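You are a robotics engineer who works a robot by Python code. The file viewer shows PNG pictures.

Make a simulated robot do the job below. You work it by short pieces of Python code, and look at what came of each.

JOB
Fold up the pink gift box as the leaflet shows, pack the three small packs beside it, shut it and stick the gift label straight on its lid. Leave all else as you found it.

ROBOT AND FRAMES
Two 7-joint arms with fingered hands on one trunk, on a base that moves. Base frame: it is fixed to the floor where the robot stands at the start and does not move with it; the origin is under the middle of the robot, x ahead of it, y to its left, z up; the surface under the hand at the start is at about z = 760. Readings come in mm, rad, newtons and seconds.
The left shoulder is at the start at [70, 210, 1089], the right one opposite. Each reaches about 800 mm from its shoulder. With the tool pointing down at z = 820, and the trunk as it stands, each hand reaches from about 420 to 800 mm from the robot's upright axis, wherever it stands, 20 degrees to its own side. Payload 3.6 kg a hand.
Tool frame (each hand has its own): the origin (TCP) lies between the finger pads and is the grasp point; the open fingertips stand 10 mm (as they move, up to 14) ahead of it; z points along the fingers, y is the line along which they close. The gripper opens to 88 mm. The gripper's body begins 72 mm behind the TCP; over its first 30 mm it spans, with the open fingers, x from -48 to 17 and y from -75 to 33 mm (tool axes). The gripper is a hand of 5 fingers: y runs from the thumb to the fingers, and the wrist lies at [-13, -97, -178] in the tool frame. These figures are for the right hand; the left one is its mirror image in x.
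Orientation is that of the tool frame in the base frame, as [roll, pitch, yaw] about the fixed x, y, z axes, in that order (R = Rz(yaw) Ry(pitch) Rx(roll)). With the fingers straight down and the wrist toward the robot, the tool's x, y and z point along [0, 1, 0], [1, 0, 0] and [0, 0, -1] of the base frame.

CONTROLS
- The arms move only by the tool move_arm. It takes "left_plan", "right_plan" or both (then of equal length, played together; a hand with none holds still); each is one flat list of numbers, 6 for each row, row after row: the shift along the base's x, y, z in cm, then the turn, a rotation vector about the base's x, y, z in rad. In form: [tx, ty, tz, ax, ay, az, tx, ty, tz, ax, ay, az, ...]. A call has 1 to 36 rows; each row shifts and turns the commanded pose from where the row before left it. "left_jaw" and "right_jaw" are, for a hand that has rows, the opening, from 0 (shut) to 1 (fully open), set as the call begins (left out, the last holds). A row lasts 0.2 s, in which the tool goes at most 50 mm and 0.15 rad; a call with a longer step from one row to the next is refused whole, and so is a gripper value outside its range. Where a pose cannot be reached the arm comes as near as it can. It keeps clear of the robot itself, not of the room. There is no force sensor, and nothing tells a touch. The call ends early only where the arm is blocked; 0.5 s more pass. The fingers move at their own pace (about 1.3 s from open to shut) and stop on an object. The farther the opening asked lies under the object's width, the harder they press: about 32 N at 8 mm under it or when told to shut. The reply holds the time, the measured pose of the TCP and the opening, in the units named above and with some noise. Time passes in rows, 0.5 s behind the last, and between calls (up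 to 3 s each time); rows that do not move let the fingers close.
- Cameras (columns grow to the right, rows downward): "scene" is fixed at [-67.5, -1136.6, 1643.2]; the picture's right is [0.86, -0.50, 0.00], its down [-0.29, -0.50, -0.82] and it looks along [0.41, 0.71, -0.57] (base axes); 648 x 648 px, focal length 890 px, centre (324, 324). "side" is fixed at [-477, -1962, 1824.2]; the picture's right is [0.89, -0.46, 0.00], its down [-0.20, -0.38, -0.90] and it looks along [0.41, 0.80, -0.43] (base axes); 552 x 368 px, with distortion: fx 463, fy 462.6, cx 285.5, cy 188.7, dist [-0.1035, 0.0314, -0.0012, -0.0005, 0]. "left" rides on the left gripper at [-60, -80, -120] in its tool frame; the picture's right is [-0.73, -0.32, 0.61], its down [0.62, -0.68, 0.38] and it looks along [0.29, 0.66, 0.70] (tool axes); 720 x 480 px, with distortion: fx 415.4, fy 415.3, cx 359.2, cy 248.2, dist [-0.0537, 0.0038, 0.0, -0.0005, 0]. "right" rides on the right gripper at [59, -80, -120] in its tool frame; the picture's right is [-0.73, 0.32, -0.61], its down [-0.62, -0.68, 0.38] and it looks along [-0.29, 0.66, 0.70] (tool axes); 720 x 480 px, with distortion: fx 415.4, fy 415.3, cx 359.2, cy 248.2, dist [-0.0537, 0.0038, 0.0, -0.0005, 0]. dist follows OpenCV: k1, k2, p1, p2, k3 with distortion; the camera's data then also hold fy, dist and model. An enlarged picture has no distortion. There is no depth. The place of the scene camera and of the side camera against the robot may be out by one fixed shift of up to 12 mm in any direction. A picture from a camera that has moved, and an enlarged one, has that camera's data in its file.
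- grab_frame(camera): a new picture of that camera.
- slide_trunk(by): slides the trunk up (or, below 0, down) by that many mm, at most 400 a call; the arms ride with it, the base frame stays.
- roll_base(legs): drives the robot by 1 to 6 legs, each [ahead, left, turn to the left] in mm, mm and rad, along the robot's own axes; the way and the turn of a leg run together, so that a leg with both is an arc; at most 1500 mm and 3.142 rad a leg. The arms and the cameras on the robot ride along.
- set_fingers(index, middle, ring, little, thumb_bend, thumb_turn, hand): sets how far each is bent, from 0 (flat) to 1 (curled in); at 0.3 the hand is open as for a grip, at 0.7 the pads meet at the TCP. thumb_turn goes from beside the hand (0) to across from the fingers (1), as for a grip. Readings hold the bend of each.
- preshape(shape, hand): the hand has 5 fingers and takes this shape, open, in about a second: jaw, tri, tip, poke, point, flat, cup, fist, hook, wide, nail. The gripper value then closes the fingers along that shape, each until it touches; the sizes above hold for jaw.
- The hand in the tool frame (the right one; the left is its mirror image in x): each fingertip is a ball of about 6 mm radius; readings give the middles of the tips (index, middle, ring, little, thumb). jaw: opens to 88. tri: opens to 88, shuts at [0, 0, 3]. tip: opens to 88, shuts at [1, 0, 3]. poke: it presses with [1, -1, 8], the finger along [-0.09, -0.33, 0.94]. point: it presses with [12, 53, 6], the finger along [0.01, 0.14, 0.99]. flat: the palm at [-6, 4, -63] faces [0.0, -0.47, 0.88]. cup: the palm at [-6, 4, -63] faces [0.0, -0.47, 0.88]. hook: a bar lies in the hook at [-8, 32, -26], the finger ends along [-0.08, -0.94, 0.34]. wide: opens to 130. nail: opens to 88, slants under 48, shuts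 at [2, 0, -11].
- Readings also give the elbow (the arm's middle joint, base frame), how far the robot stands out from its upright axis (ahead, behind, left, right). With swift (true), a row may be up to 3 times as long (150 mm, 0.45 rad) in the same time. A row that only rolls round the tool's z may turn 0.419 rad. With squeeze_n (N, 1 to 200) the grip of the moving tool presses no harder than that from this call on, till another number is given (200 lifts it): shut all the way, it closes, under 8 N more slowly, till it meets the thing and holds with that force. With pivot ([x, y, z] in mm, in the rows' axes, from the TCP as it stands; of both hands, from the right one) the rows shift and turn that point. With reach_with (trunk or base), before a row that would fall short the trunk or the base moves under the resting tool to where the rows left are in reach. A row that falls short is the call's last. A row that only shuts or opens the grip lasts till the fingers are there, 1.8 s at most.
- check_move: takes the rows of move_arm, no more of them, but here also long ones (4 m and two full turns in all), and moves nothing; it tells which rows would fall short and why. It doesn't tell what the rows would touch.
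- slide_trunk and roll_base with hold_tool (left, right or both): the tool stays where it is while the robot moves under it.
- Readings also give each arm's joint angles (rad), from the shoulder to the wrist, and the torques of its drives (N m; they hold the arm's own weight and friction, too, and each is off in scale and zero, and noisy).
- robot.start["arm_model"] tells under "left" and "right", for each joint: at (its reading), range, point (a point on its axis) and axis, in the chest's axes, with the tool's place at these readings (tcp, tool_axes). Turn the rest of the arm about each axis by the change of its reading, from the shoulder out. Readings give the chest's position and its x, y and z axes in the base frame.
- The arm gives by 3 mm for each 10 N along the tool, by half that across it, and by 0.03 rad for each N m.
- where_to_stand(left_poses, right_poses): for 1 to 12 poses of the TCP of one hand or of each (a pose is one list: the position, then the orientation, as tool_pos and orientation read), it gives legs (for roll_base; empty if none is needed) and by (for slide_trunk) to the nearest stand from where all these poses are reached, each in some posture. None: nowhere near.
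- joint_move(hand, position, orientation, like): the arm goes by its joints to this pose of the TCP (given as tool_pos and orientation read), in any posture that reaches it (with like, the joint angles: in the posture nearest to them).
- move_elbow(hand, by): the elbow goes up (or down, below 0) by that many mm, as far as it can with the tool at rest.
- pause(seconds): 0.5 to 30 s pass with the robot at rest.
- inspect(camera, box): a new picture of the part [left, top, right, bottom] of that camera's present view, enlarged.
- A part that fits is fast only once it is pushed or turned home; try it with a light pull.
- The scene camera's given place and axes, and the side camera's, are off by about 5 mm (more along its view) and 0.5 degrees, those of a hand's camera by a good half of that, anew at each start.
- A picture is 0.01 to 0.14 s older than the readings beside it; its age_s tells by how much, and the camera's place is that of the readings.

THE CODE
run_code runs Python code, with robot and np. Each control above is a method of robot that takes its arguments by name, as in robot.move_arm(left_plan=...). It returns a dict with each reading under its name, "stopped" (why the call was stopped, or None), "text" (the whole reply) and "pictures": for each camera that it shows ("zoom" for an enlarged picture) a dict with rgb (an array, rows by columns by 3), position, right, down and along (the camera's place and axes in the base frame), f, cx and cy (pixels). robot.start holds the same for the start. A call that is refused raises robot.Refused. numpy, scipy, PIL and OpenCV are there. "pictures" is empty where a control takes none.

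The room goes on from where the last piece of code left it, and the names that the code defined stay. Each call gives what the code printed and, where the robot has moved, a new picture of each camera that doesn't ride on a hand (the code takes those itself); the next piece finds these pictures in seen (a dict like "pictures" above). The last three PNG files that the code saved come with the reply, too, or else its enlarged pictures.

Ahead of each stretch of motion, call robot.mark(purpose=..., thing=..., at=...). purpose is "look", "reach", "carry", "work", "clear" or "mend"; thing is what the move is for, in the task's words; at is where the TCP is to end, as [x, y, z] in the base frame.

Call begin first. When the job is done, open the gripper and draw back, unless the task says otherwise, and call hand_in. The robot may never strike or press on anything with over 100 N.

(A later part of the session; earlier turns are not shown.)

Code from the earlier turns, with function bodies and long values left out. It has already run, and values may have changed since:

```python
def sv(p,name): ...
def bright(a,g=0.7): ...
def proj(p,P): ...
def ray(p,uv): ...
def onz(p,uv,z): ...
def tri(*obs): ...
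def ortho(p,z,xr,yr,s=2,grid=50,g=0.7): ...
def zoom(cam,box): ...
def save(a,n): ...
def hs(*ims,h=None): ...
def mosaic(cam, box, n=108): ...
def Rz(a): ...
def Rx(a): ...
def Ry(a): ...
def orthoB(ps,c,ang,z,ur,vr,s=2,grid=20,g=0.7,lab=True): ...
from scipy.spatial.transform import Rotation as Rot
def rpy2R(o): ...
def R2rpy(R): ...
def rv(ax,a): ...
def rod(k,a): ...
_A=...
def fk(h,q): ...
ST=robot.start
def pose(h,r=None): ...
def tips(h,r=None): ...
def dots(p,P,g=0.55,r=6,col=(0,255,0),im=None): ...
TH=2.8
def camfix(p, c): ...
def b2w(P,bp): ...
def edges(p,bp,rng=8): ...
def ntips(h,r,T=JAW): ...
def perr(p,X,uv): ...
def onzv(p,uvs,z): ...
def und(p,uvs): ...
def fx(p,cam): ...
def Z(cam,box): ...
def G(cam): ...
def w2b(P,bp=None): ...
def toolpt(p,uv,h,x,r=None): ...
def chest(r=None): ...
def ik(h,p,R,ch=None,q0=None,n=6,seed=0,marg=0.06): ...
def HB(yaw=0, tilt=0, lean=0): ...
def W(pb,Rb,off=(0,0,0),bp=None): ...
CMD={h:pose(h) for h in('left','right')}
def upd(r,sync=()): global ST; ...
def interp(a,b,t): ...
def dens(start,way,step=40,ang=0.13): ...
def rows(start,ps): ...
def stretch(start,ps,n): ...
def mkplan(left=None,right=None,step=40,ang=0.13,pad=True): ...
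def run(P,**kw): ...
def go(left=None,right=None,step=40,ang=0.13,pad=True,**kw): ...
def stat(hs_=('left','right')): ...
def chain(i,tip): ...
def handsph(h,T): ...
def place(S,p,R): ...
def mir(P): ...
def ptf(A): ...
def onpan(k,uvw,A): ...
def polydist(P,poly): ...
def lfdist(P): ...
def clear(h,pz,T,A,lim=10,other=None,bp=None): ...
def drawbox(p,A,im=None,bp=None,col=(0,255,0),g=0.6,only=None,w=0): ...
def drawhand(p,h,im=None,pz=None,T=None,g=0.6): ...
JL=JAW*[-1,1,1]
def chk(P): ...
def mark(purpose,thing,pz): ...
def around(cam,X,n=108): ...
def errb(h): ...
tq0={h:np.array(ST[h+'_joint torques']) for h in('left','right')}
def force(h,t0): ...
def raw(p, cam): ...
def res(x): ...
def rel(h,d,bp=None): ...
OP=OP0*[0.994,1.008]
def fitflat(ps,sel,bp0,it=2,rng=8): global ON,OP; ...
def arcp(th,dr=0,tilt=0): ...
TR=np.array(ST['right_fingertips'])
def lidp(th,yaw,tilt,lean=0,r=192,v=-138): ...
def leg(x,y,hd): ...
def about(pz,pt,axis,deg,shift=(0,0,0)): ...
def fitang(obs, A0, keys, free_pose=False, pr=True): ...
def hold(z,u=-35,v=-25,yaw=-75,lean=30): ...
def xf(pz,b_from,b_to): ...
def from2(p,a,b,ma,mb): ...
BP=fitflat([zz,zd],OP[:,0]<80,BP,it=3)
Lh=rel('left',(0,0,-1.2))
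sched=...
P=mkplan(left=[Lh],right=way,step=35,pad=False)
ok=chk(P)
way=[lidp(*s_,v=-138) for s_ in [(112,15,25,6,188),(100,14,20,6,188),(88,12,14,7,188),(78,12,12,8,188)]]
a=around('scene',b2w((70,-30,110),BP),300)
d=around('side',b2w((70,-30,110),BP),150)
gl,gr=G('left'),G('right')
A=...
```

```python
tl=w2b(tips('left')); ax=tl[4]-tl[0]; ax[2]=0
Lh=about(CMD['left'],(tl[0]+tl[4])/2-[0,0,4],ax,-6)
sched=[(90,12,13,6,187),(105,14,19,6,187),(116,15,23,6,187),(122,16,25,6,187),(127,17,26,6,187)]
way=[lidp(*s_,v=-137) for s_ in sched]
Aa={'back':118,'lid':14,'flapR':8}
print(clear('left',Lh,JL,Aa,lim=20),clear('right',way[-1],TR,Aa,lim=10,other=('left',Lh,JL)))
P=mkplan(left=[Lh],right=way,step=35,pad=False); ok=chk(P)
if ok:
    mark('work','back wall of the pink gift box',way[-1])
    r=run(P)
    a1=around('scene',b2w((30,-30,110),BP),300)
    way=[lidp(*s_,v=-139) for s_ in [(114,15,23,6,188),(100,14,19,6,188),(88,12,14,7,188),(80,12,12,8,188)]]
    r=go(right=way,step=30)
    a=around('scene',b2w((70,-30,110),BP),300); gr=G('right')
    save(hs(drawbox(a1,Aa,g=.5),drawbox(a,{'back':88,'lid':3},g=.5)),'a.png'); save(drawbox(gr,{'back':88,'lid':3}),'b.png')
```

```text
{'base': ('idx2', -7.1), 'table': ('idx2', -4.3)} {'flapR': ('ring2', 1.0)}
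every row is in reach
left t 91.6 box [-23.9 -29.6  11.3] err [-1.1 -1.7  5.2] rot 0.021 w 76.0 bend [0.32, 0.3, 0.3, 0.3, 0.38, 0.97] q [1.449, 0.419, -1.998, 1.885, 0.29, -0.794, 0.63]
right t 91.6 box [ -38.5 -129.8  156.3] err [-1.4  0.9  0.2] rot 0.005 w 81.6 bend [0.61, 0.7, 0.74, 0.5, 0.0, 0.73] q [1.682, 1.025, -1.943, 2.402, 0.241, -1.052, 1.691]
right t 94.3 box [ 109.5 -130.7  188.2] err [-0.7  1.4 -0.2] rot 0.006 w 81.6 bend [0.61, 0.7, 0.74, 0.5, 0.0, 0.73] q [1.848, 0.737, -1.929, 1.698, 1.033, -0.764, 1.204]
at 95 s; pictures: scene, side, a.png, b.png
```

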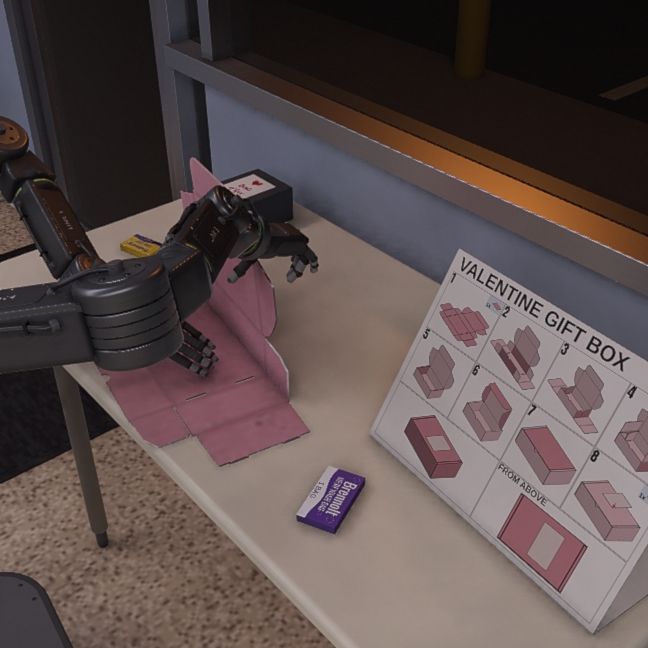

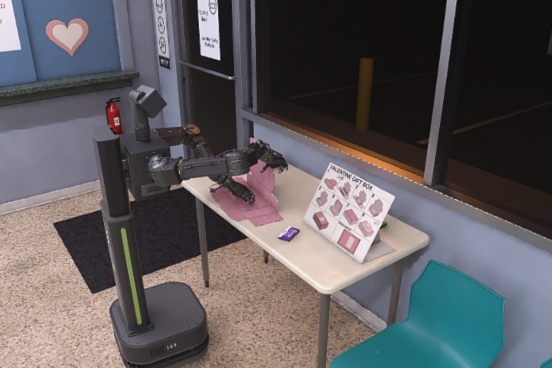

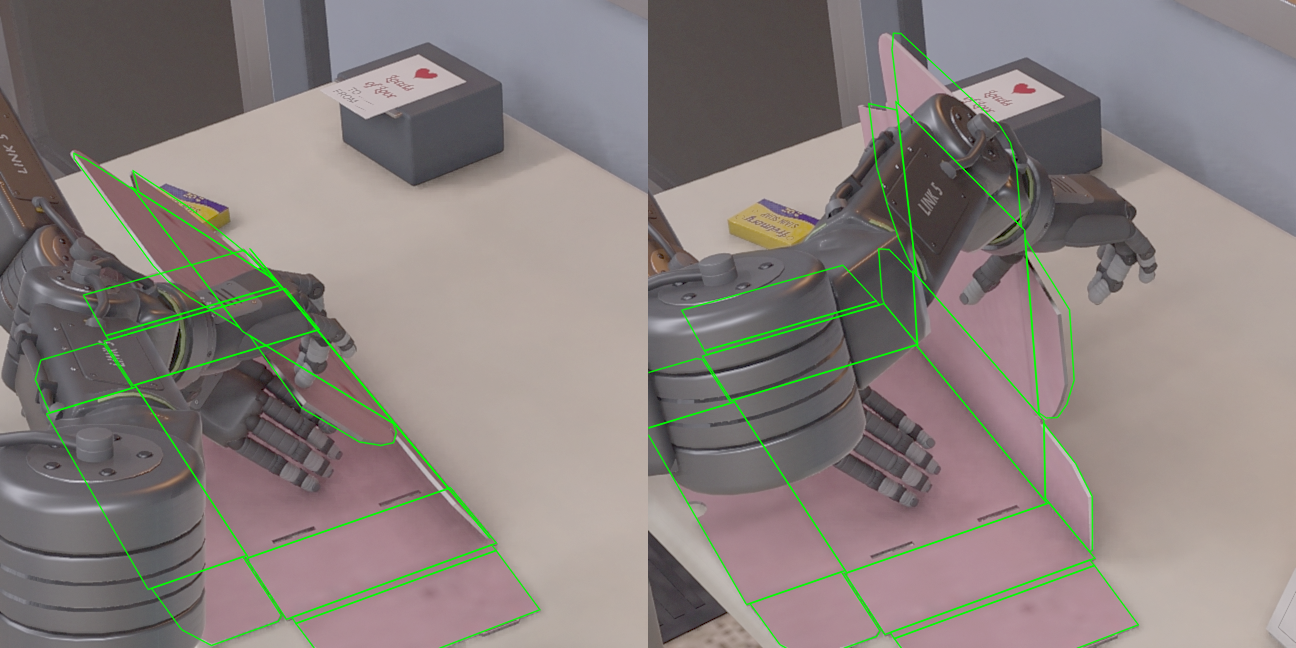

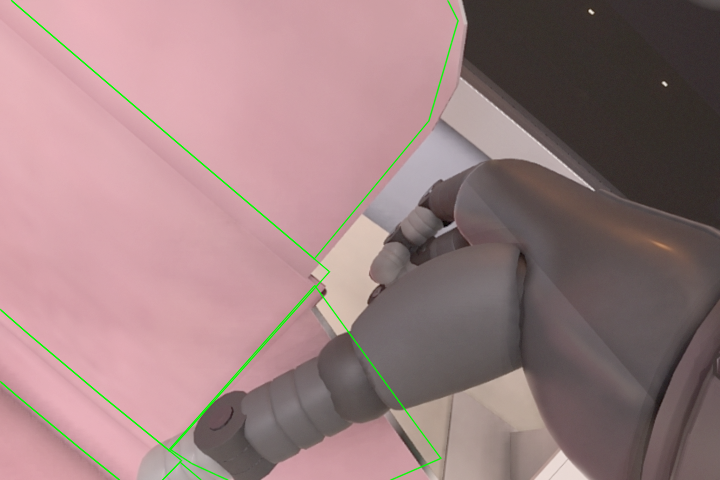

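```python
ANG={'back':88.5,'lid':5}
THB=np.array([0.9,-25.4,-10.9])
wr=[rel('right',(0,-60,5)),W((-20,-190,170),HB(10,10,4))]
h2=lambda z:hold(z,8,15,-75,10)
wl=[rel('left',(0,0,12)),h2(10),h2(3)]
P=mkplan(left=wl,right=wr,step=40); ok=chk(P)
print([clear('right',w,TR,ANG,lim=4) for w in P['right']],[clear('left',w,JL,ANG,lim=8) for w in P['left']])
mark('clear','lid of the pink gift box',wr[-1])
if ok:
    r=run(P,left_jaw=1.0); tq0['left']=np.array(ST['left_joint torques'])
    r=upd(robot.preshape(shape='nail',hand='right'))
    pre=W((-152-16,-35,30),HB(0,8,0),THB)
    P=mkplan(left=[h2(-4.5)+(4,)],right=[W((-130,-110,120),HB(5,8,0),THB),pre],step=45,pad=False); ok=chk(P)
    mark('reach','front wall of the pink gift box',pre)
    if ok: r=run(P,right_jaw=0.42)
    print(ST['right_fingertips'],w2b(tips('right')),w2b(tips('left')),force('left',tq0['left']))
    tq0['right']=np.array(ST['right_joint torques'])
    zz=Z('scene',[60,180,400,520]); zd=Z('side',[190,130,340,230]); BP=fitflat([zz,zd],OP[:,0]<80,BP,it=3)
    save(hs(drawbox(zz,ANG),drawbox(G('right'),ANG,w=TH/2)),'a.png')
```

```text
every row is in reach
[{}, {}, {}, {'flapR': ('idx2', 2.7)}, {}, {}] [{'base': ('idx2', 4.9), 'table': ('idx2', 7.7)}, {'base': ('idx2', 5.7)}, {'base': ('idx2', 6.6)}, {'base': ('idx2', 7.7)}, {}, {'base': ('idx2', 2.0), 'table': ('idx2', 4.8)}]
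left t 100.0 box [10.7 15.4 14.5] err [ 0.6 -0.1  0.8] rot 0.006 w 87.2 bend [0.3, 0.3, 0.3, 0.3, 0.3, 0.97] q [1.67, 0.41, -2.185, 1.538, 1.847, -0.346, -0.494]
right t 100.0 box [ -21.2 -189.3  171.1] err [-1.2  0.7  1.1] rot 0.003 w 81.6 bend [0.61, 0.7, 0.74, 0.5, 0.0, 0.73] q [1.908, 1.091, -1.974, 2.267, 0.831, -1.012, 1.365]
every row is in reach
left t 104.1 box [11.3 15.6 11.2] err [1.2 0.1 5. ] rot 0.015 w 79.9 bend [0.31, 0.3, 0.3, 0.3, 0.34, 0.97] q [1.667, 0.412, -2.19, 1.536, 1.862, -0.323, -0.513]
right t 104.1 box [-143.3  -35.1   23.2] err [-2.   0.8  0.4] rot 0.005 w 36.5 bend [0.62, 0.93, 0.95, 0.96, 0.41, 1.0] q [1.854, 0.042, -2.372, 2.274, 0.684, -1.417, 2.574]
[[1.0, 24.3, -9.1], [-6.8, -3.1, -39.7], [-21.1, -6.2, -47.9], [-30.0, -7.8, -51.5], [1.7, -25.1, -11.2]] [[-120.528  -34.05    35.612]
 [-151.977  -41.856   62.031]
 [-156.172  -56.144   69.75 ]
 [-158.244  -65.04    73.113]
 [-169.726  -33.498   30.669]] [[ 19.639 -32.58    8.366]
 [ 33.381 -30.351   9.904]
 [ 47.078 -28.078  15.501]
 [ 55.487 -22.476  34.289]
 [ -1.731  65.225   8.564]] (array([-0.6,  0.9, 11. ]), array([-4.92, -0.7 , -3.77,  0.45, -0.05, -1.13, -0.01]))
fit n 193 med 0.4 shift [0.1 0.5] dyaw -0.03
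at 106 s; pictures: scene, side, a.png
```

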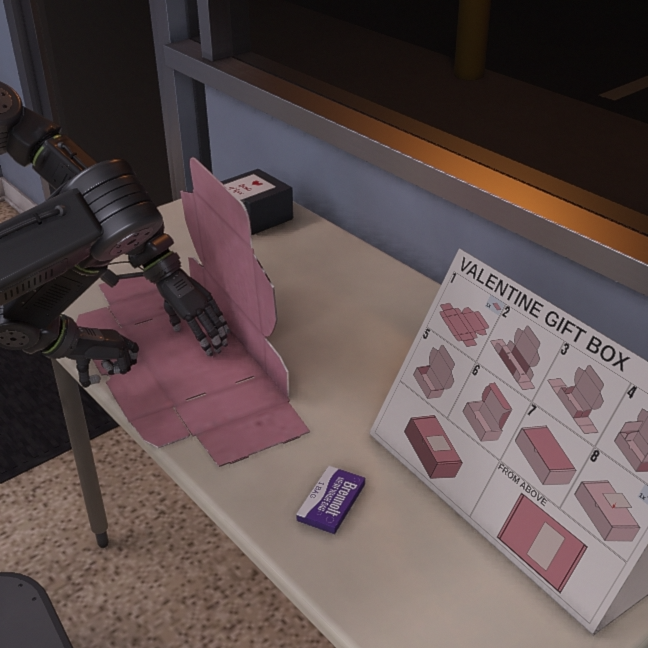

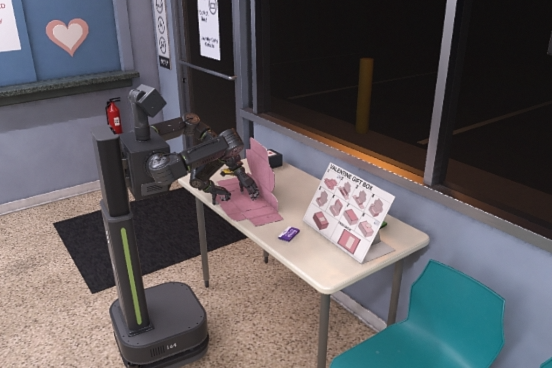

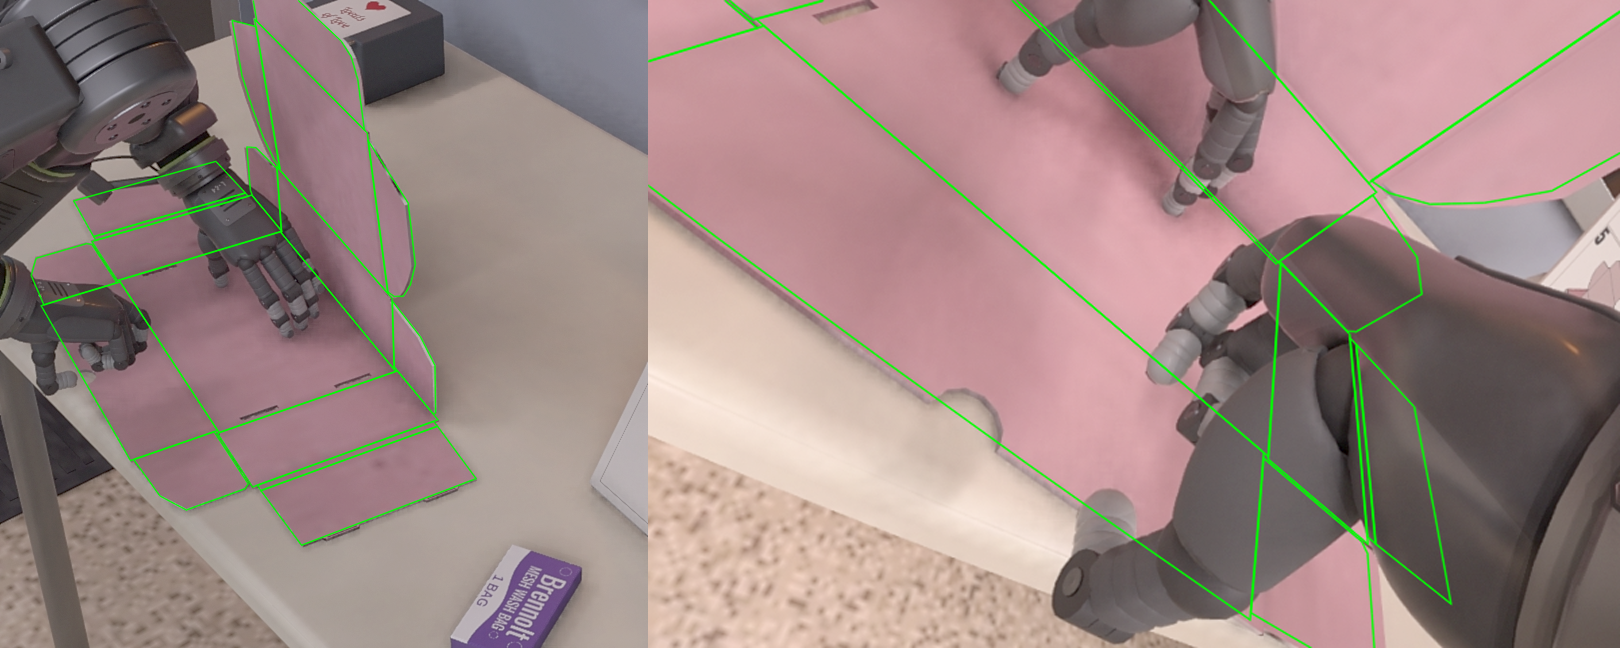

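```python
THB=np.array([1.2,-25.3,-11.0]); NAILS=np.array(ST['right_fingertips'])
def fwp(th,tilt,pre=4.5,v=-35,yaw=0,tilt0=8,rad=None,lean=0):
    g=np.radians(np.clip(th+(tilt-tilt0)-25,-25,90)); t=np.radians(th)
    nc=1.4*np.clip(-np.degrees(g)/10,-1,1)
    rr=(72.5+5.8*np.cos(g)-pre) if rad is None else rad; n=nc-5.8*np.sin(g)
    return W((-79-rr*np.cos(t)+n*np.sin(t),v,1.4+rr*np.sin(t)+n*np.cos(t)),HB(yaw,tilt,lean),THB)
def fpath(ym):
    S_=[(0,8,0),(4,10,0),(10,16,.2),(17,24,.4),(24,32,.6),(32,38,.8),(42,40,1),(54,40,1)]
    w=[fwp(a,b,yaw=ym*c) for a,b,c in S_]
    w+=[fwp(a,b,rad=c,yaw=ym) for a,b,c in [(68,38,66),(82,35,63),(96,32,62),(108,30,62),(118,30,62)]]
    return w
for ym in (0,25):
    w=fpath(ym); P=mkplan(right=[W((-161,-35,5),HB(0,8,0),THB)]+w,step=30); chk(P)
    print([ (ik('right',*x,q0=ST['right_joint angles'])[0]*300).__round__(1) for x in w[::2]])
print(ST['right_elbow'],ST['chest position'])
```

```text
right hand would fall short: row 6, 7, 8, 9 (row 6: joint 3, 6 at its end (1 is at the shoulder); short by 3.0 mm and 0.07 rad; another posture of the arm reaches the last pose; with reach_with the robot looks for a place from which the rows are in reach)
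[0.0, 0.0, 0.0, 0.0, 0.0, 0.2, 0.1]
right hand would fall short: row 7, 8, 9, 10, 11 (row 7: joint 3, 6 at its end (1 is at the shoulder); short by 3.0 mm and 0.07 rad; another posture of the arm reaches the last pose; with reach_with the robot looks for a place from which the rows are in reach)
[0.0, 0.0, 0.1, 0.0, 0.2, 0.0, 0.0]
[172.9, -209.7, 1158.0] [-201.8, -19.6, 1091.2]
at 109 s; pictures: scene, side
```

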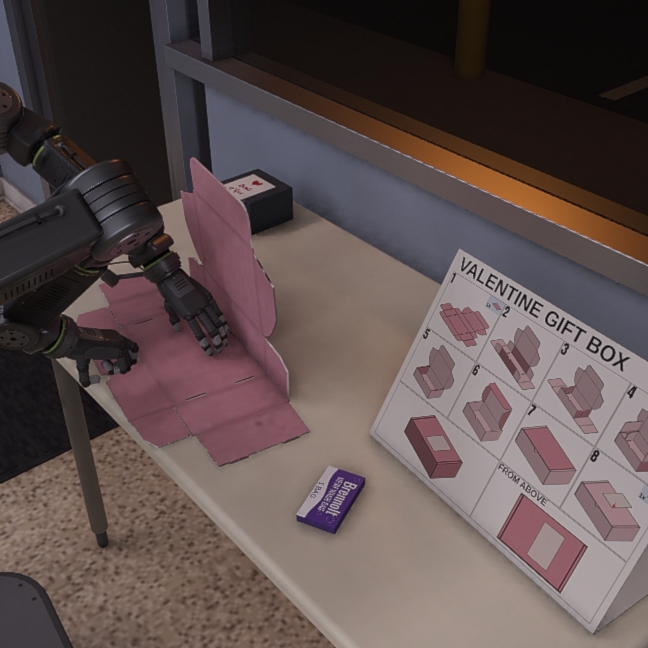

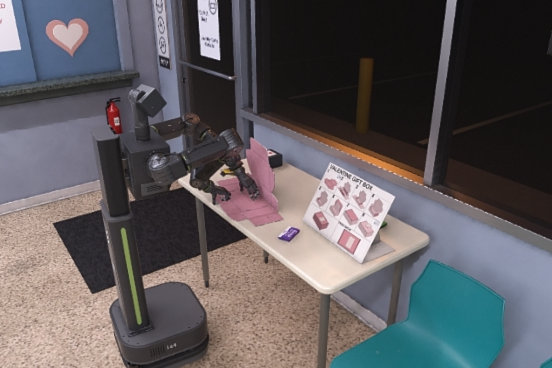

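```python
def swivel(h,pz,q0,dirn,n=60,ch=None):
    c,CR=ch or chest(); q=np.array(q0,float); pt=(pz[0]-c)@CR; Rt=CR.T@pz[1]; out=[]; prev=None
    for k in range(n):
        for it in range(30):
            P_,Q,J0,X=fk(h,q); e=np.r_[(pt-P_)/300,Rot.from_matrix(Rt@Q.T).as_rotvec()]
            J=np.vstack([np.cross(X,P_-J0).T/300,X.T])
            if np.abs(e).max()<1e-4: break
            dq=J.T@np.linalg.solve(J@J.T+1e-4*np.eye(6),e); q=q+dq*min(1,.3/np.abs(dq).max())
        nv=np.linalg.svd(J)[2][-1]
        if prev is None:
            dz=(fk(h,q+nv*1e-3)[2][3]-J0[3])[2]; nv=nv*np.sign(dz)*dirn
        elif nv@prev<0: nv=-nv
        prev=nv; lim=_A[h][5]; m=np.minimum(q-lim[:,0],lim[:,1]-q)
        out.append((CR@J0[3]+c,q.copy(),m.min(),int(m.argmin())+1)); q=q+nv*0.1
    return out
for nm,pz in [('start',W((-161,-35,5),HB(0,8,0),THB)),('32',fwp(32,38)),('end',fwp(118,30,rad=62))]:
    print(nm)
    for e,q,m,j in swivel('right',pz,ST['right_joint angles'],-1,48)[::4]: print(e.round(),q.round(2),round(m,2),j)
```

```text
start
[ 179. -205. 1137.] [ 1.79  0.03 -2.42  2.2   0.63 -1.39  2.58] 0.03 6
[ 182. -254. 1086.] [ 1.61  0.2  -2.26  2.2   0.54 -1.53  2.37] -0.11 6
[ 171. -291. 1031.] [ 1.42  0.33 -2.08  2.2   0.42 -1.64  2.15] -0.23 6
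[ 148. -315.  978.] [ 1.2   0.41 -1.88  2.2   0.3  -1.72  1.94] -0.31 6
[ 118. -327.  929.] [ 0.98  0.46 -1.67  2.2   0.16 -1.77  1.73] -0.35 6
[  81. -328.  885.] [ 0.76  0.45 -1.46  2.2   0.02 -1.79  1.52] -0.37 6
[  38. -318.  846.] [ 0.54  0.41 -1.25  2.2  -0.12 -1.78  1.3 ] -0.36 6
[ -10. -297.  814.] [ 0.34  0.32 -1.05  2.2  -0.26 -1.73  1.08] -0.32 6
[ -61. -263.  792.] [ 0.14  0.2  -0.88  2.2  -0.4  -1.66  0.86] -0.24 6
[-112. -217.  784.] [-0.03  0.03 -0.72  2.2  -0.52 -1.55  0.63] -0.13 6
[-158. -161.  792.] [-0.18 -0.17 -0.59  2.2  -0.62 -1.4   0.41] 0.01 6
[-193. -101.  819.] [-0.32 -0.39 -0.48  2.2  -0.69 -1.24  0.19] 0.01 2
32
[ 170. -142. 1116.] [ 1.73 -0.19 -2.54  2.21  0.47 -1.94  2.82] -0.52 6
[ 181. -192. 1078.] [ 1.6  -0.01 -2.43  2.21  0.27 -2.02  2.58] -0.61 6
[ 178. -235. 1036.] [ 1.45  0.13 -2.31  2.21  0.07 -2.06  2.35] -0.64 6
[ 164. -271.  993.] [ 1.29  0.26 -2.16  2.21 -0.14 -2.05  2.11] -0.64 6
[ 139. -299.  949.] [ 1.11  0.36 -2.    2.21 -0.33 -2.    1.88] -0.59 6
[ 105. -318.  907.] [ 0.91  0.42 -1.81  2.21 -0.5  -1.92  1.68] -0.5 6
[  63. -327.  868.] [ 0.69  0.45 -1.6   2.21 -0.65 -1.8   1.5 ] -0.39 6
[  14. -325.  834.] [ 0.46  0.43 -1.39  2.21 -0.77 -1.66  1.33] -0.25 6
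[ -41. -311.  807.] [ 0.24  0.37 -1.18  2.21 -0.88 -1.5   1.18] -0.08 6
[ -99. -283.  789.] [ 0.03  0.26 -0.99  2.21 -0.96 -1.31  1.03] 0.11 6
[-156. -243.  785.] [-0.17  0.11 -0.81  2.21 -1.02 -1.1   0.88] 0.3 4
[-205. -191.  796.] [-0.33 -0.07 -0.67  2.21 -1.05 -0.87  0.72] 0.3 4
end
[ 173. -203. 1166.] [ 1.89  0.02 -2.49  2.07  0.46 -1.49  2.59] -0.08 6
[ 181. -252. 1121.] [ 1.73  0.19 -2.32  2.07  0.33 -1.59  2.36] -0.17 6
[ 176. -290. 1070.] [ 1.55  0.32 -2.13  2.07  0.19 -1.65  2.14] -0.23 6
[ 161. -316. 1018.] [ 1.35  0.42 -1.92  2.07  0.05 -1.67  1.92] -0.26 6
[ 138. -329.  967.] [ 1.14  0.46 -1.7   2.07 -0.08 -1.67  1.71] -0.26 6
[ 109. -331.  919.] [ 0.92  0.47 -1.47  2.07 -0.21 -1.64  1.5 ] -0.23 6
[  73. -321.  874.] [ 0.7   0.43 -1.25  2.07 -0.34 -1.58  1.3 ] -0.17 6
[  32. -299.  836.] [ 0.49  0.34 -1.03  2.07 -0.45 -1.5   1.1 ] -0.09 6
[ -14. -264.  806.] [ 0.3   0.2  -0.84  2.07 -0.55 -1.38  0.89] 0.03 6
[ -60. -216.  790.] [ 0.14  0.03 -0.66  2.07 -0.63 -1.24  0.67] 0.17 6
[-102. -159.  792.] [ 0.   -0.18 -0.51  2.07 -0.69 -1.09  0.45] 0.22 2
[-134.  -99.  812.] [-0.11 -0.4  -0.39  2.07 -0.7  -0.92  0.22] 0.0 2
at 109 s; pictures: none, as the robot has not moved
```

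```python
def bestm(h,pz,ch,q0=None):
    e,q=ik(h,*pz,ch=ch,q0=q0 if q0 is not None else [1.4,0.5,-1.9,1.8,0.6,-0.7,1.0],n=3,marg=-0.6)
    if e>2e-3 or q[3]<0.3: return 'far'
    o=swivel(h,pz,q,-1,22,ch)+swivel(h,pz,q,1,14,ch); o=[x for x in o if x[0][2]>900]
    if not o: return 'none'
    b=max(o,key=lambda x:x[2]); return (round(b[2],2),b[3],int(b[0][2]))
T={'start':('right',W((-161,-35,5),HB(0,8,0),THB)),'24':('right',fwp(24,32)),'32':('right',fwp(32,38)),'end':('right',fwp(118,30,rad=62)),'hold':('left',CMD['left']),
'e0':('right',W((-30,-283,5),HB(80,8,0),THB)),'e40':('right',W((-30,-245,85),HB(80,38,0),THB)),'pinch':('right',W((0,-118,25),HB(90,0,0)))}
c0,CR0=chest()
for du,dz in [(0,0),(-80,0),(-80,-100),(-130,0),(-130,-100),(-180,-100)]:
    ch=(c0+Rz(BP[2])@[du,0,dz],CR0); print(du,dz,{k:bestm(h,pz,ch) for k,(h,pz) in T.items()})
```

```text
0 0 {'start': (np.float64(-0.05), 6, 1112), '24': (np.float64(-0.48), 6, 908), '32': (np.float64(-0.49), 6, 901), 'end': (np.float64(-0.17), 6, 1123), 'hold': (np.float64(0.06), 3, 1146), 'e0': (np.float64(0.44), 3, 1075), 'e40': (np.float64(0.56), 6, 1064), 'pinch': (np.float64(0.28), 3, 1118)}
-80 0 {'start': (np.float64(0.18), 6, 1120), '24': (np.float64(-0.21), 6, 909), '32': (np.float64(-0.21), 6, 902), 'end': (np.float64(0.1), 6, 1131), 'hold': (np.float64(-0.02), 3, 1112), 'e0': (np.float64(0.52), 6, 1053), 'e40': (np.float64(0.37), 6, 1047), 'pinch': (np.float64(0.11), 3, 1104)}
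-80 -100 {'start': (np.float64(0.25), 6, 1114), '24': (np.float64(-0.22), 6, 1076), '32': (np.float64(-0.32), 6, 1065), 'end': (np.float64(0.16), 6, 1110), 'hold': (np.float64(0.68), 6, 1004), 'e0': (np.float64(0.45), 6, 1008), 'e40': (np.float64(0.39), 6, 1000), 'pinch': (np.float64(0.37), 5, 1022)}
-130 0 {'start': (np.float64(0.27), 6, 1102), '24': (np.float64(-0.06), 6, 908), '32': (np.float64(-0.05), 6, 901), 'end': (np.float64(0.23), 6, 1108), 'hold': (np.float64(0.21), 3, 1036), 'e0': (np.float64(0.31), 6, 1039), 'e40': (np.float64(0.16), 6, 1031), 'pinch': 'far'}
-130 -100 {'start': (np.float64(0.3), 6, 1090), '24': (np.float64(-0.04), 6, 1081), '32': (np.float64(-0.14), 6, 1071), 'end': (np.float64(0.27), 3, 1094), 'hold': (np.float64(0.54), 6, 988), 'e0': (np.float64(0.31), 6, 1007), 'e40': (np.float64(0.23), 6, 987), 'pinch': (np.float64(0.14), 6, 997)}
-180 -100 {'start': (np.float64(0.36), 6, 1066), '24': (np.float64(0.12), 6, 1081), '32': (np.float64(0.03), 6, 1072), 'end': (np.float64(0.37), 6, 1054), 'hold': 'far', 'e0': 'far', 'e40': 'far', 'pinch': 'far'}
at 109 s; pictures: none, as the robot has not moved
```

```python
mark('reach','front wall of the pink gift box',CMD['right'])
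r=upd(robot.roll_base(legs=[[-80,10,-0.05]],hold_tool='both'),sync=('left','right'))
r=upd(robot.slide_trunk(by=-90,hold_tool='both'),sync=('left','right'))
print(ST['robot x, y, heading'],ST['chest position'],ST['left_elbow'],ST['right_elbow'],w2b(tips('left')),w2b(tips('right'))); stat()
def fpath(tm,ym=0,pre=4.5):
    S_=[(0,0,0),(4,.1,0),(10,.3,.2),(17,.5,.4),(24,.7,.6),(32,.9,.8),(42,1,1),(52,1,1),(62,1,1)]
    w=[fwp(a,8+(tm-8)*b,yaw=ym*c,pre=pre) for a,b,c in S_]
    w+=[fwp(a,tm,rad=c,yaw=ym) for a,c in [(72,68),(84,64),(96,62),(108,62),(118,62)]]
    return w
for tm,ym in ((14,0),(20,0),(20,15),(26,20)):
    w=fpath(tm,ym); P=mkplan(right=[W((-161,-35,5),HB(0,8,0),THB)]+w,step=30); print(tm,ym); chk(P)
```

```text
[-285.3, -12.8, -0.009] [-280.8, -10.5, 1004.7] [78.2, 296.7, 1020.7] [55.4, -253.4, 1144.1] [[ 16.694 -25.352   9.643]
 [ 32.739 -32.228  12.86 ]
 [ 46.454 -29.817  18.355]
 [ 54.928 -23.847  37.   ]
 [ -2.193  61.281  10.456]] [[-120.962  -34.672   36.871]
 [-152.386  -42.474   63.322]
 [-156.615  -56.779   70.992]
 [-158.711  -65.68    74.323]
 [-170.168  -33.929   32.029]]
left t 114.9 box [10.6 13.7 13.4] err [0. 0. 0.] rot 0.0 w 77.8 bend [0.38, 0.3, 0.3, 0.3, 0.37, 0.97] q [1.658, 0.419, -1.918, 1.25, 2.073, -0.658, -0.777]
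right t 114.9 box [-143.7  -35.6   24.5] err [0. 0. 0.] rot 0.0 w 36.5 bend [0.62, 0.93, 0.95, 0.96, 0.41, 1.0] q [2.107, 0.166, -2.29, 2.136, 0.897, -1.131, 2.236]
14 0
every row is in reach
20 0
every row is in reach
20 15
every row is in reach
26 20
every row is in reach
at 116 s; pictures: scene, side
```

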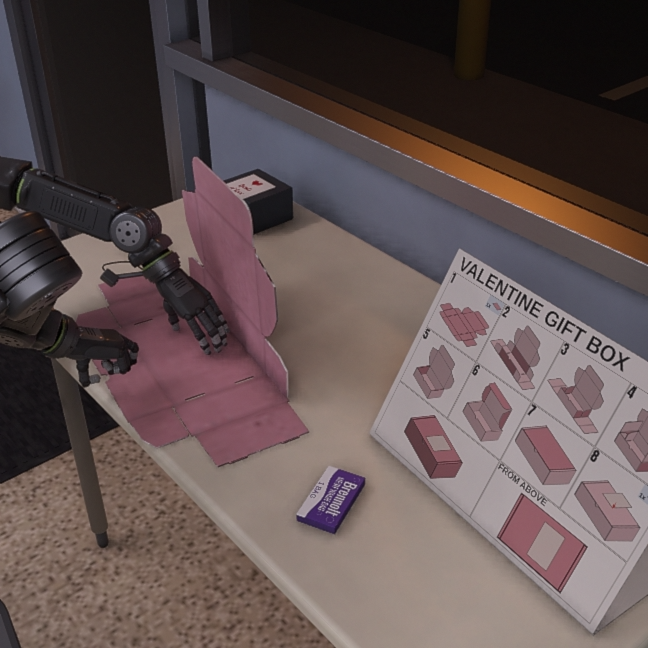

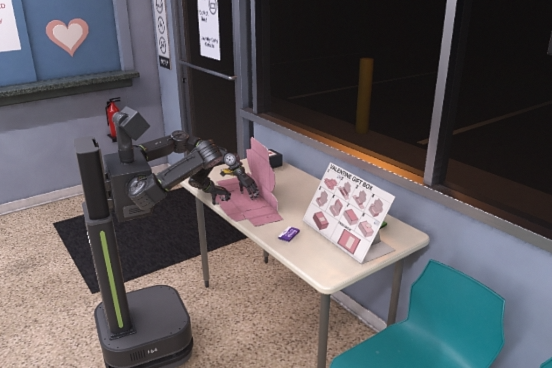

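```python
tq0={h:np.array(ST[h+'_joint torques']) for h in CMD}
f=lambda u,z:W((u,-35,z),HB(0,8,0),THB)
mark('work','front wall of the pink gift box',f(-153,5))
P=mkplan(left=[rel('left',(0,0,-6))+(3,)],right=[f(-163,9)+(15,),f(-161,4.6)+(4,),f(-153.5,4.6)+(2.5,)],pad=False)
r=run(P)
print(w2b(tips('left')),w2b(tips('right'))[[0,4]],ST['right_fingertips'][4]); print([force(h,tq0[h]) for h in CMD])
a=around('scene',tips('right')[4]+[10,0,5],54)
save(hs(drawbox(a,ANG,g=.5,w=TH/2),drawbox(Z('right',[250,330,430,450]),ANG,w=TH/2)),'a.png')
```

```text
left t 118.9 box [11.1 14.5  9.3] err [0.6 0.8 1.9] rot 0.005 w 77.0 bend [0.35, 0.3, 0.3, 0.3, 0.37, 0.98] q [1.653, 0.414, -1.916, 1.237, 2.073, -0.663, -0.78]
right t 118.9 box [-129.5  -35.1   -0.6] err [-2.5  1.1  2.1] rot 0.005 w 37.8 bend [0.62, 0.93, 0.95, 0.96, 0.4, 1.0] q [1.946, 0.227, -2.234, 2.058, 0.813, -1.187, 2.142]
[[ 18.63  -30.147   6.261]
 [ 33.405 -31.37    8.522]
 [ 47.118 -28.961  14.024]
 [ 55.588 -23.069  32.696]
 [ -0.56   62.      7.406]] [[-106.61   -34.132   11.658]
 [-156.939  -33.436    7.72 ]] [1.7, -26.1, -12.0]
[(array([-1.6,  2.9,  9.4]), array([-4.91, -1.34, -2.68,  0.96, -0.07, -0.17, -0.03])), (array([-5. , -1.8,  5. ]), array([-0.69, -0.61, -1.03, -1.4 , -0.2 , -0.47,  0.05]))]
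at 120 s; pictures: scene, side, a.png
```

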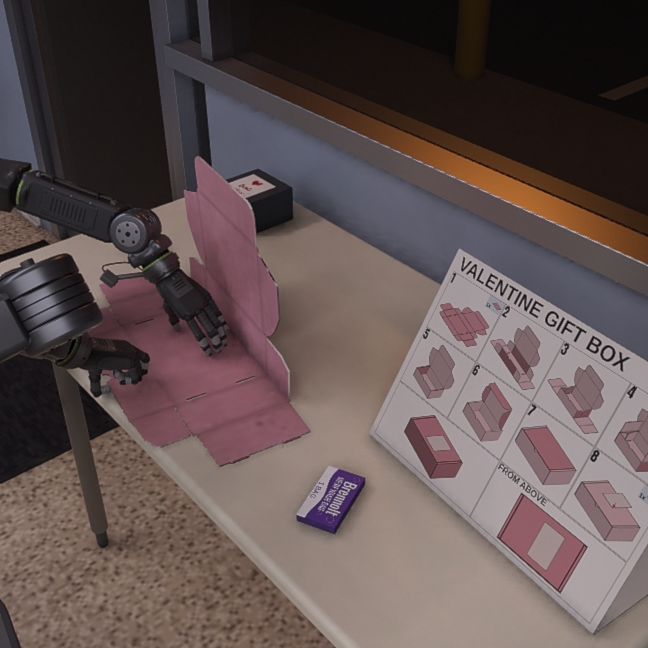

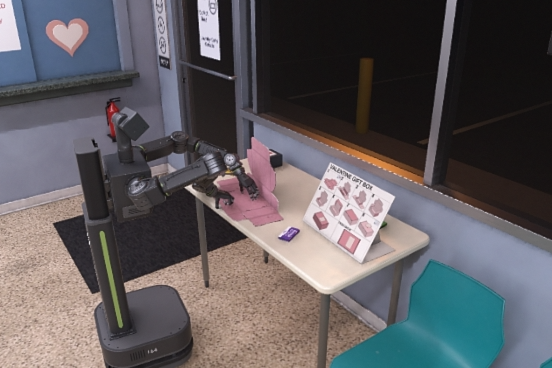

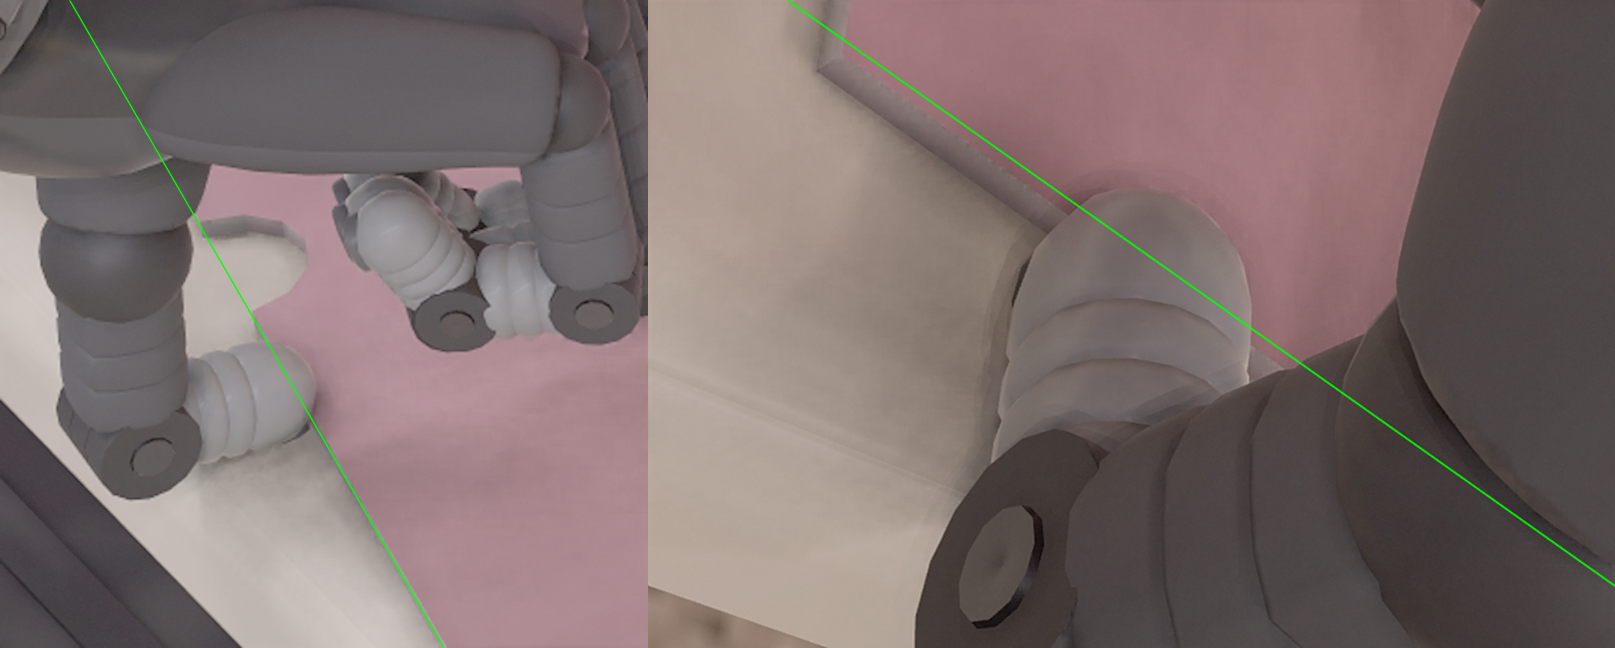

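```python
NP=THB+np.array([0,1.7*np.cos(np.radians(8))-7.3*np.sin(np.radians(8)),7.3*np.cos(np.radians(8))+1.7*np.sin(np.radians(8))])
def fwn(th,pre,yaw=0,tilt=8,v=-35,n=0):
    t=np.radians(th); rr=73-pre
    return W((-79-rr*np.cos(t)+n*np.sin(t),v,1.4+rr*np.sin(t)+n*np.cos(t)),HB(yaw,tilt,0),NP)
print(w2b(CMD['right'][0]+CMD['right'][1]@NP))
sch=[(-2,4.5,0,8),(1,6.5,0,8),(5,7,0,8),(11,7,0,9),(19,7,0,10),(28,6.5,0,11),(38,6,0,12),(50,6,-2,12),(62,5.5,-5,12),(75,5,-8,12),(88,5,-11,12),(99,5,-14,12),(109,5,-16,12),(117,5,-18,12)]
way=[fwn(*s_) for s_ in sch]
Lh=rel('left',(0,0,-2))
P=mkplan(left=[Lh],right=way,step=20,pad=False); ok=chk(P)
for s_,w in list(zip(sch,way))[5::2]: print(s_[0],clear('right',w,NAILS,{**ANG,'front':s_[0]},lim=10,other=('left',Lh,JL)),clear('left',Lh,JL,{**ANG,'front':s_[0]},lim=10))
```

```text
[-151.8  -35.    -2.7]
every row is in reach
28 {'front': ('th2', -2.3)} {'base': ('th2', -6.3), 'table': ('th2', -3.5)}
50 {'front': ('th2', -4.1)} {'base': ('th2', -6.3), 'table': ('th2', -3.5)}
75 {'front': ('th2', -4.7)} {'base': ('th2', -6.3), 'table': ('th2', -3.5)}
99 {'front': ('th2', -3.8)} {'base': ('th2', -6.3), 'table': ('th2', -3.5)}
117 {'front': ('th2', -2.4), 'hand': ('cam', 5.5)} {'base': ('th2', -6.3), 'table': ('th2', -3.5)}
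at 122 s; pictures: scene, side
```

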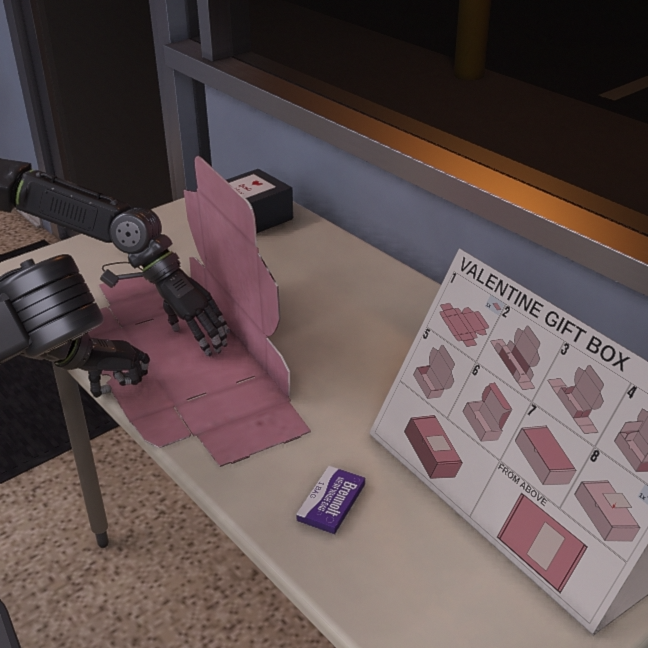

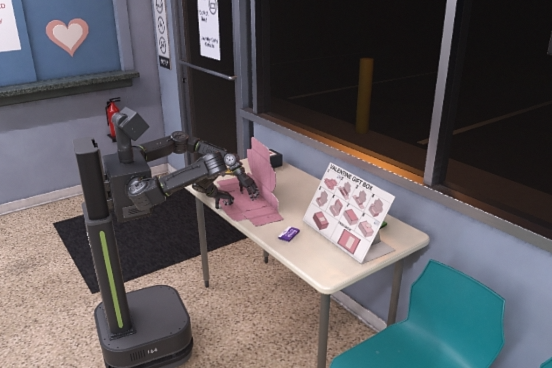

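```python
def pink(p,X,r=2):
    u=proj(p,X).round().astype(int); c=p['rgb'][u[1]-r:u[1]+r+1,u[0]-r:u[0]+r+1].reshape(-1,3).mean(0); return round(float((c[0]-c[1])/(c.sum()+10)),3)
sch=[(a,b,c*0.45,d) for a,b,c,d in sch]; way=[fwn(*s_) for s_ in sch]
mark('work','front wall of the pink gift box',way[-1])
r=go(left=[Lh],right=way[:5],step=20,pad=False)
p=fx(r['pictures']['scene'],'scene') if 'scene' in r['pictures'] else G('scene')
pk=pink(p,b2w((-138,-165,TH),BP),1); print('pink',pk,force('right',tq0['right']))
if pk<0.07:
    r=go(right=way[5:],step=20); print(force('right',tq0['right']))
print(w2b(tips('right'))[4],ST['right_fingertips'][4])
a=around('scene',b2w((-70,-60,30),BP),200)
save(hs(bright(p['rgb'][280:480,60:260],.5),drawbox(a,{**ANG,'front':117},g=.5),drawbox(G('right'),{**ANG,'front':117}),h=560),'a.png')
```

```text
left t 124.7 box [10.9 15.4 10.7] err [0.4 1.7 5.3] rot 0.004 w 75.2 bend [0.36, 0.3, 0.3, 0.3, 0.38, 0.98] q [1.653, 0.415, -1.915, 1.239, 2.072, -0.661, -0.78]
right t 124.7 box [-116.9  -36.6   23.6] err [-0.4 -0.4 -0.1] rot 0.002 w 35.6 bend [0.62, 0.93, 0.95, 0.96, 0.42, 1.0] q [1.991, 0.246, -2.208, 2.059, 0.831, -1.197, 2.105]
pink 0.075 (array([ 1.9, -0.9, -2.5]), array([ 1.07, -1.19,  0.63,  0.39,  0.03, -0.08,  0.05]))
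[-142.453  -36.218   30.095] [0.4, -24.0, -10.9]
at 126 s; pictures: scene, side, a.png
```

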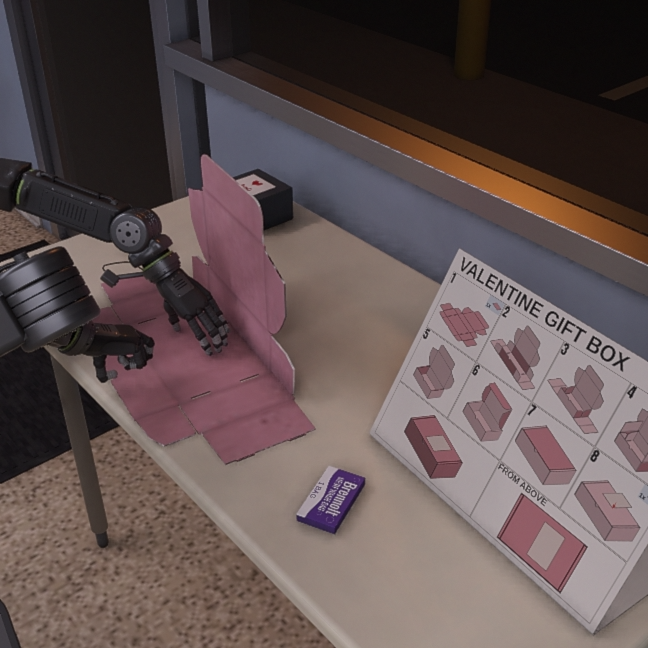

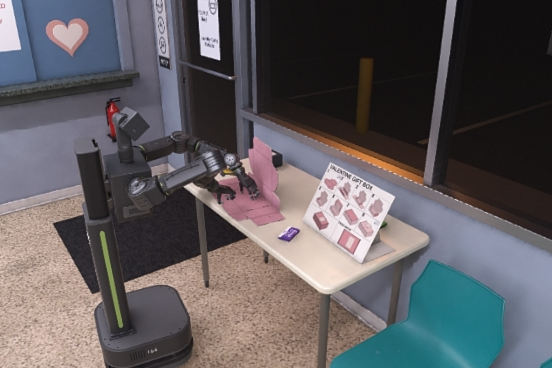

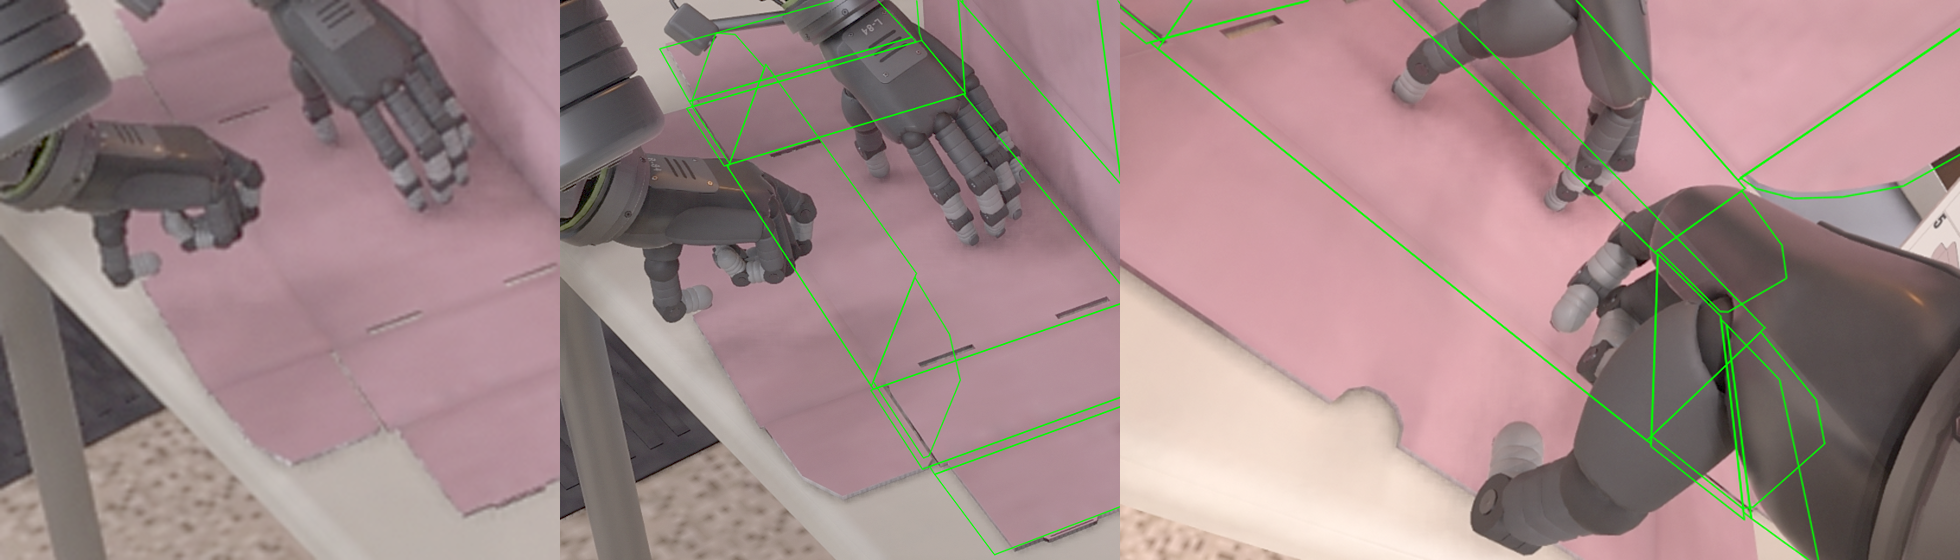

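```python
zz=Z('scene',[60,150,400,490]); zd=Z('side',[190,130,340,230]); BP=fitflat([zz,zd],OP[:,0]<80,BP,it=4)
save(hs(drawbox(zz,ANG),orthoB(Z('scene',[40,300,220,480]),BP[:2],BP[2],BP[3],(-230,-60),(-220,100),2.5,grid=10,g=.6)),'a.png')
print(w2b(tips('left')),force('left',tq0['left']))
```

```text
fit n 177 med 0.44 shift [ 7.2 -0.2] dyaw 0.55
[[ 11.865 -27.105   7.177]
 [ 25.702 -30.541  10.079]
 [ 39.426 -28.244  15.6  ]
 [ 47.918 -22.381  34.271]
 [ -7.817  62.532   9.494]] (array([ 1.5,  1. , 14.6]), array([-8.59, -0.83, -5.34,  1.89, -0.23, -1.21, -0.09]))
at 129 s; pictures: a.png
```

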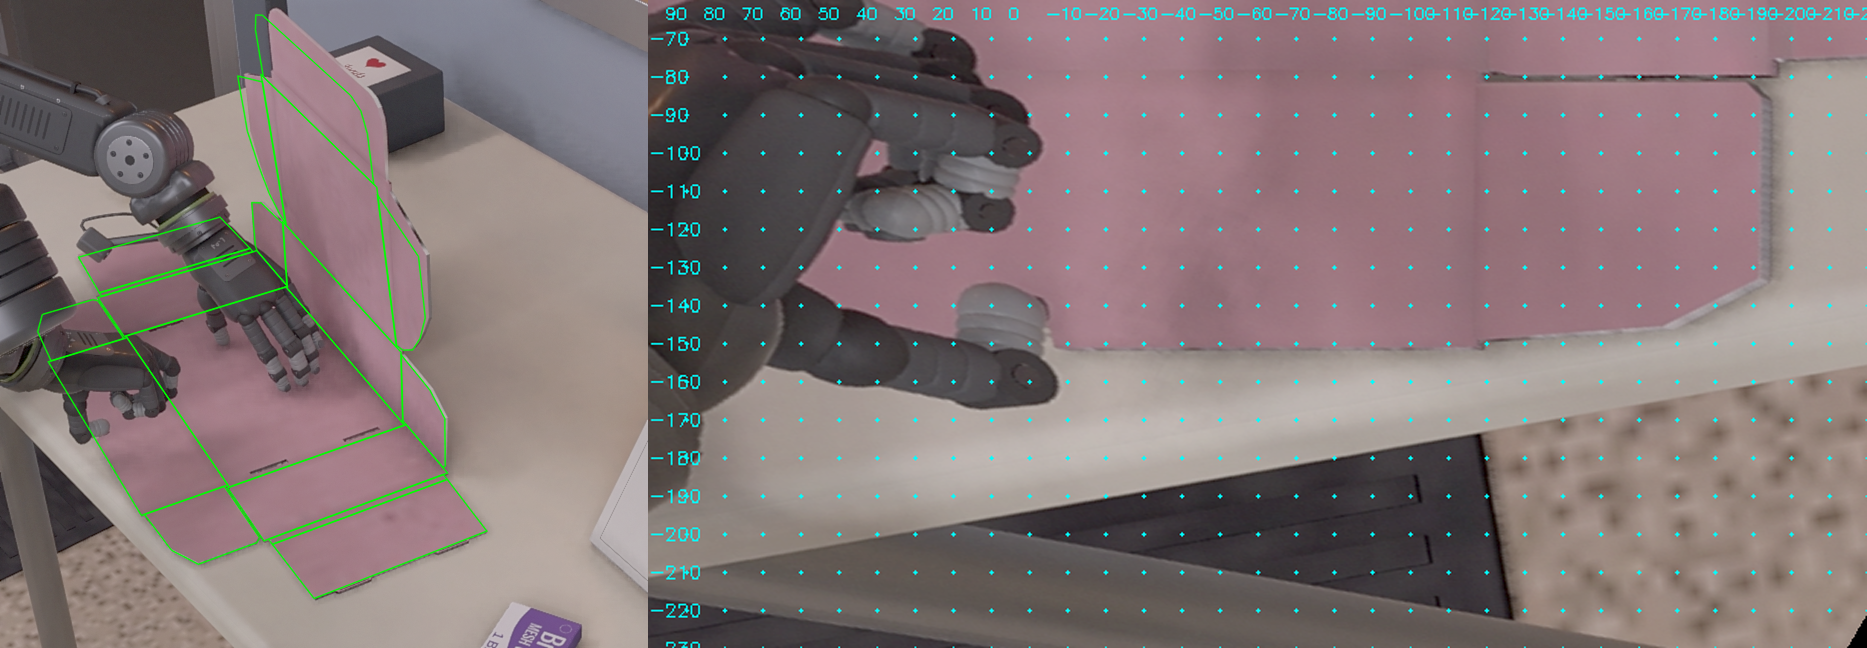

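```python
tl=w2b(tips('left')); ax=tl[4]-tl[0]; ax[2]=0
Lh=about(CMD['left'],(tl[0]+tl[4])/2-[0,0,3],ax,13,(0,0,-2))
print('L',w2b(Lh[0]+Lh[1]@[13,-97,-178]),w2b(JL@Lh[1].T+Lh[0])[:,2],clear('left',Lh,JL,ANG,lim=12))
TI=20
f=lambda u,z:W((u,-35,z),HB(6,TI,0),THB)
wr=[W((-160,-35,24),HB(3,14,0),THB),f(-164,10)+(10,),f(-161,6)+(4,),f(-155,6)+(3,)]
P=mkplan(left=[Lh],right=wr,pad=False); ok=chk(P)
mark('mend','front wall of the pink gift box',wr[-1])
if ok:
    r=run(P)
    print(w2b(tips('left')),w2b(tips('right'))[[0,4]],ST['right_fingertips'][4]); print([force(h,tq0[h]) for h in CMD])
    a=around('scene',tips('right')[4]+[10,0,5],54)
    save(hs(drawbox(a,ANG,g=.5,w=TH/2),drawbox(Z('right',[250,330,430,450]),ANG,w=TH/2)),'a.png')
```

```text
L [ -0.368 117.026 178.163] [ 2.535  0.788  3.025 18.439  0.882] {'base': ('th2', -6.9), 'table': ('mid2', -5.2)}
every row is in reach
left t 133.7 box [ 3.  14.5 10.4] err [-0.5  0.6  7.1] rot 0.017 w 75.2 bend [0.38, 0.3, 0.3, 0.3, 0.38, 0.98] q [1.559, 0.326, -1.787, 0.955, 2.25, -0.934, -0.916]
right t 133.7 box [-131.2  -32.4    4.2] err [-3.7  0.9 -0.2] rot 0.01 w 36.8 bend [0.62, 0.93, 0.95, 0.96, 0.4, 1.0] q [1.93, 0.225, -2.306, 2.138, 0.499, -1.271, 2.251]
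[[  8.159 -25.51    6.378]
 [ 25.507 -32.695   8.712]
 [ 39.054 -29.215  10.418]
 [ 51.192 -22.311  26.545]
 [ -8.968  61.344   8.853]] [[-111.554  -29.329   20.83 ]
 [-159.444  -34.79     6.56 ]] [0.7, -25.9, -11.7]
[(array([ 5.8,  2.2, 16.2]), array([-9.86, -2.38, -6.44,  3.05, -0.62, -1.47,  0.01])), (array([-3.8, -1.1,  1.7]), array([ 0.23, -0.03, -0.23, -1.27, -0.31, -0.5 , -0.01]))]
at 135 s; pictures: scene, side, a.png
```

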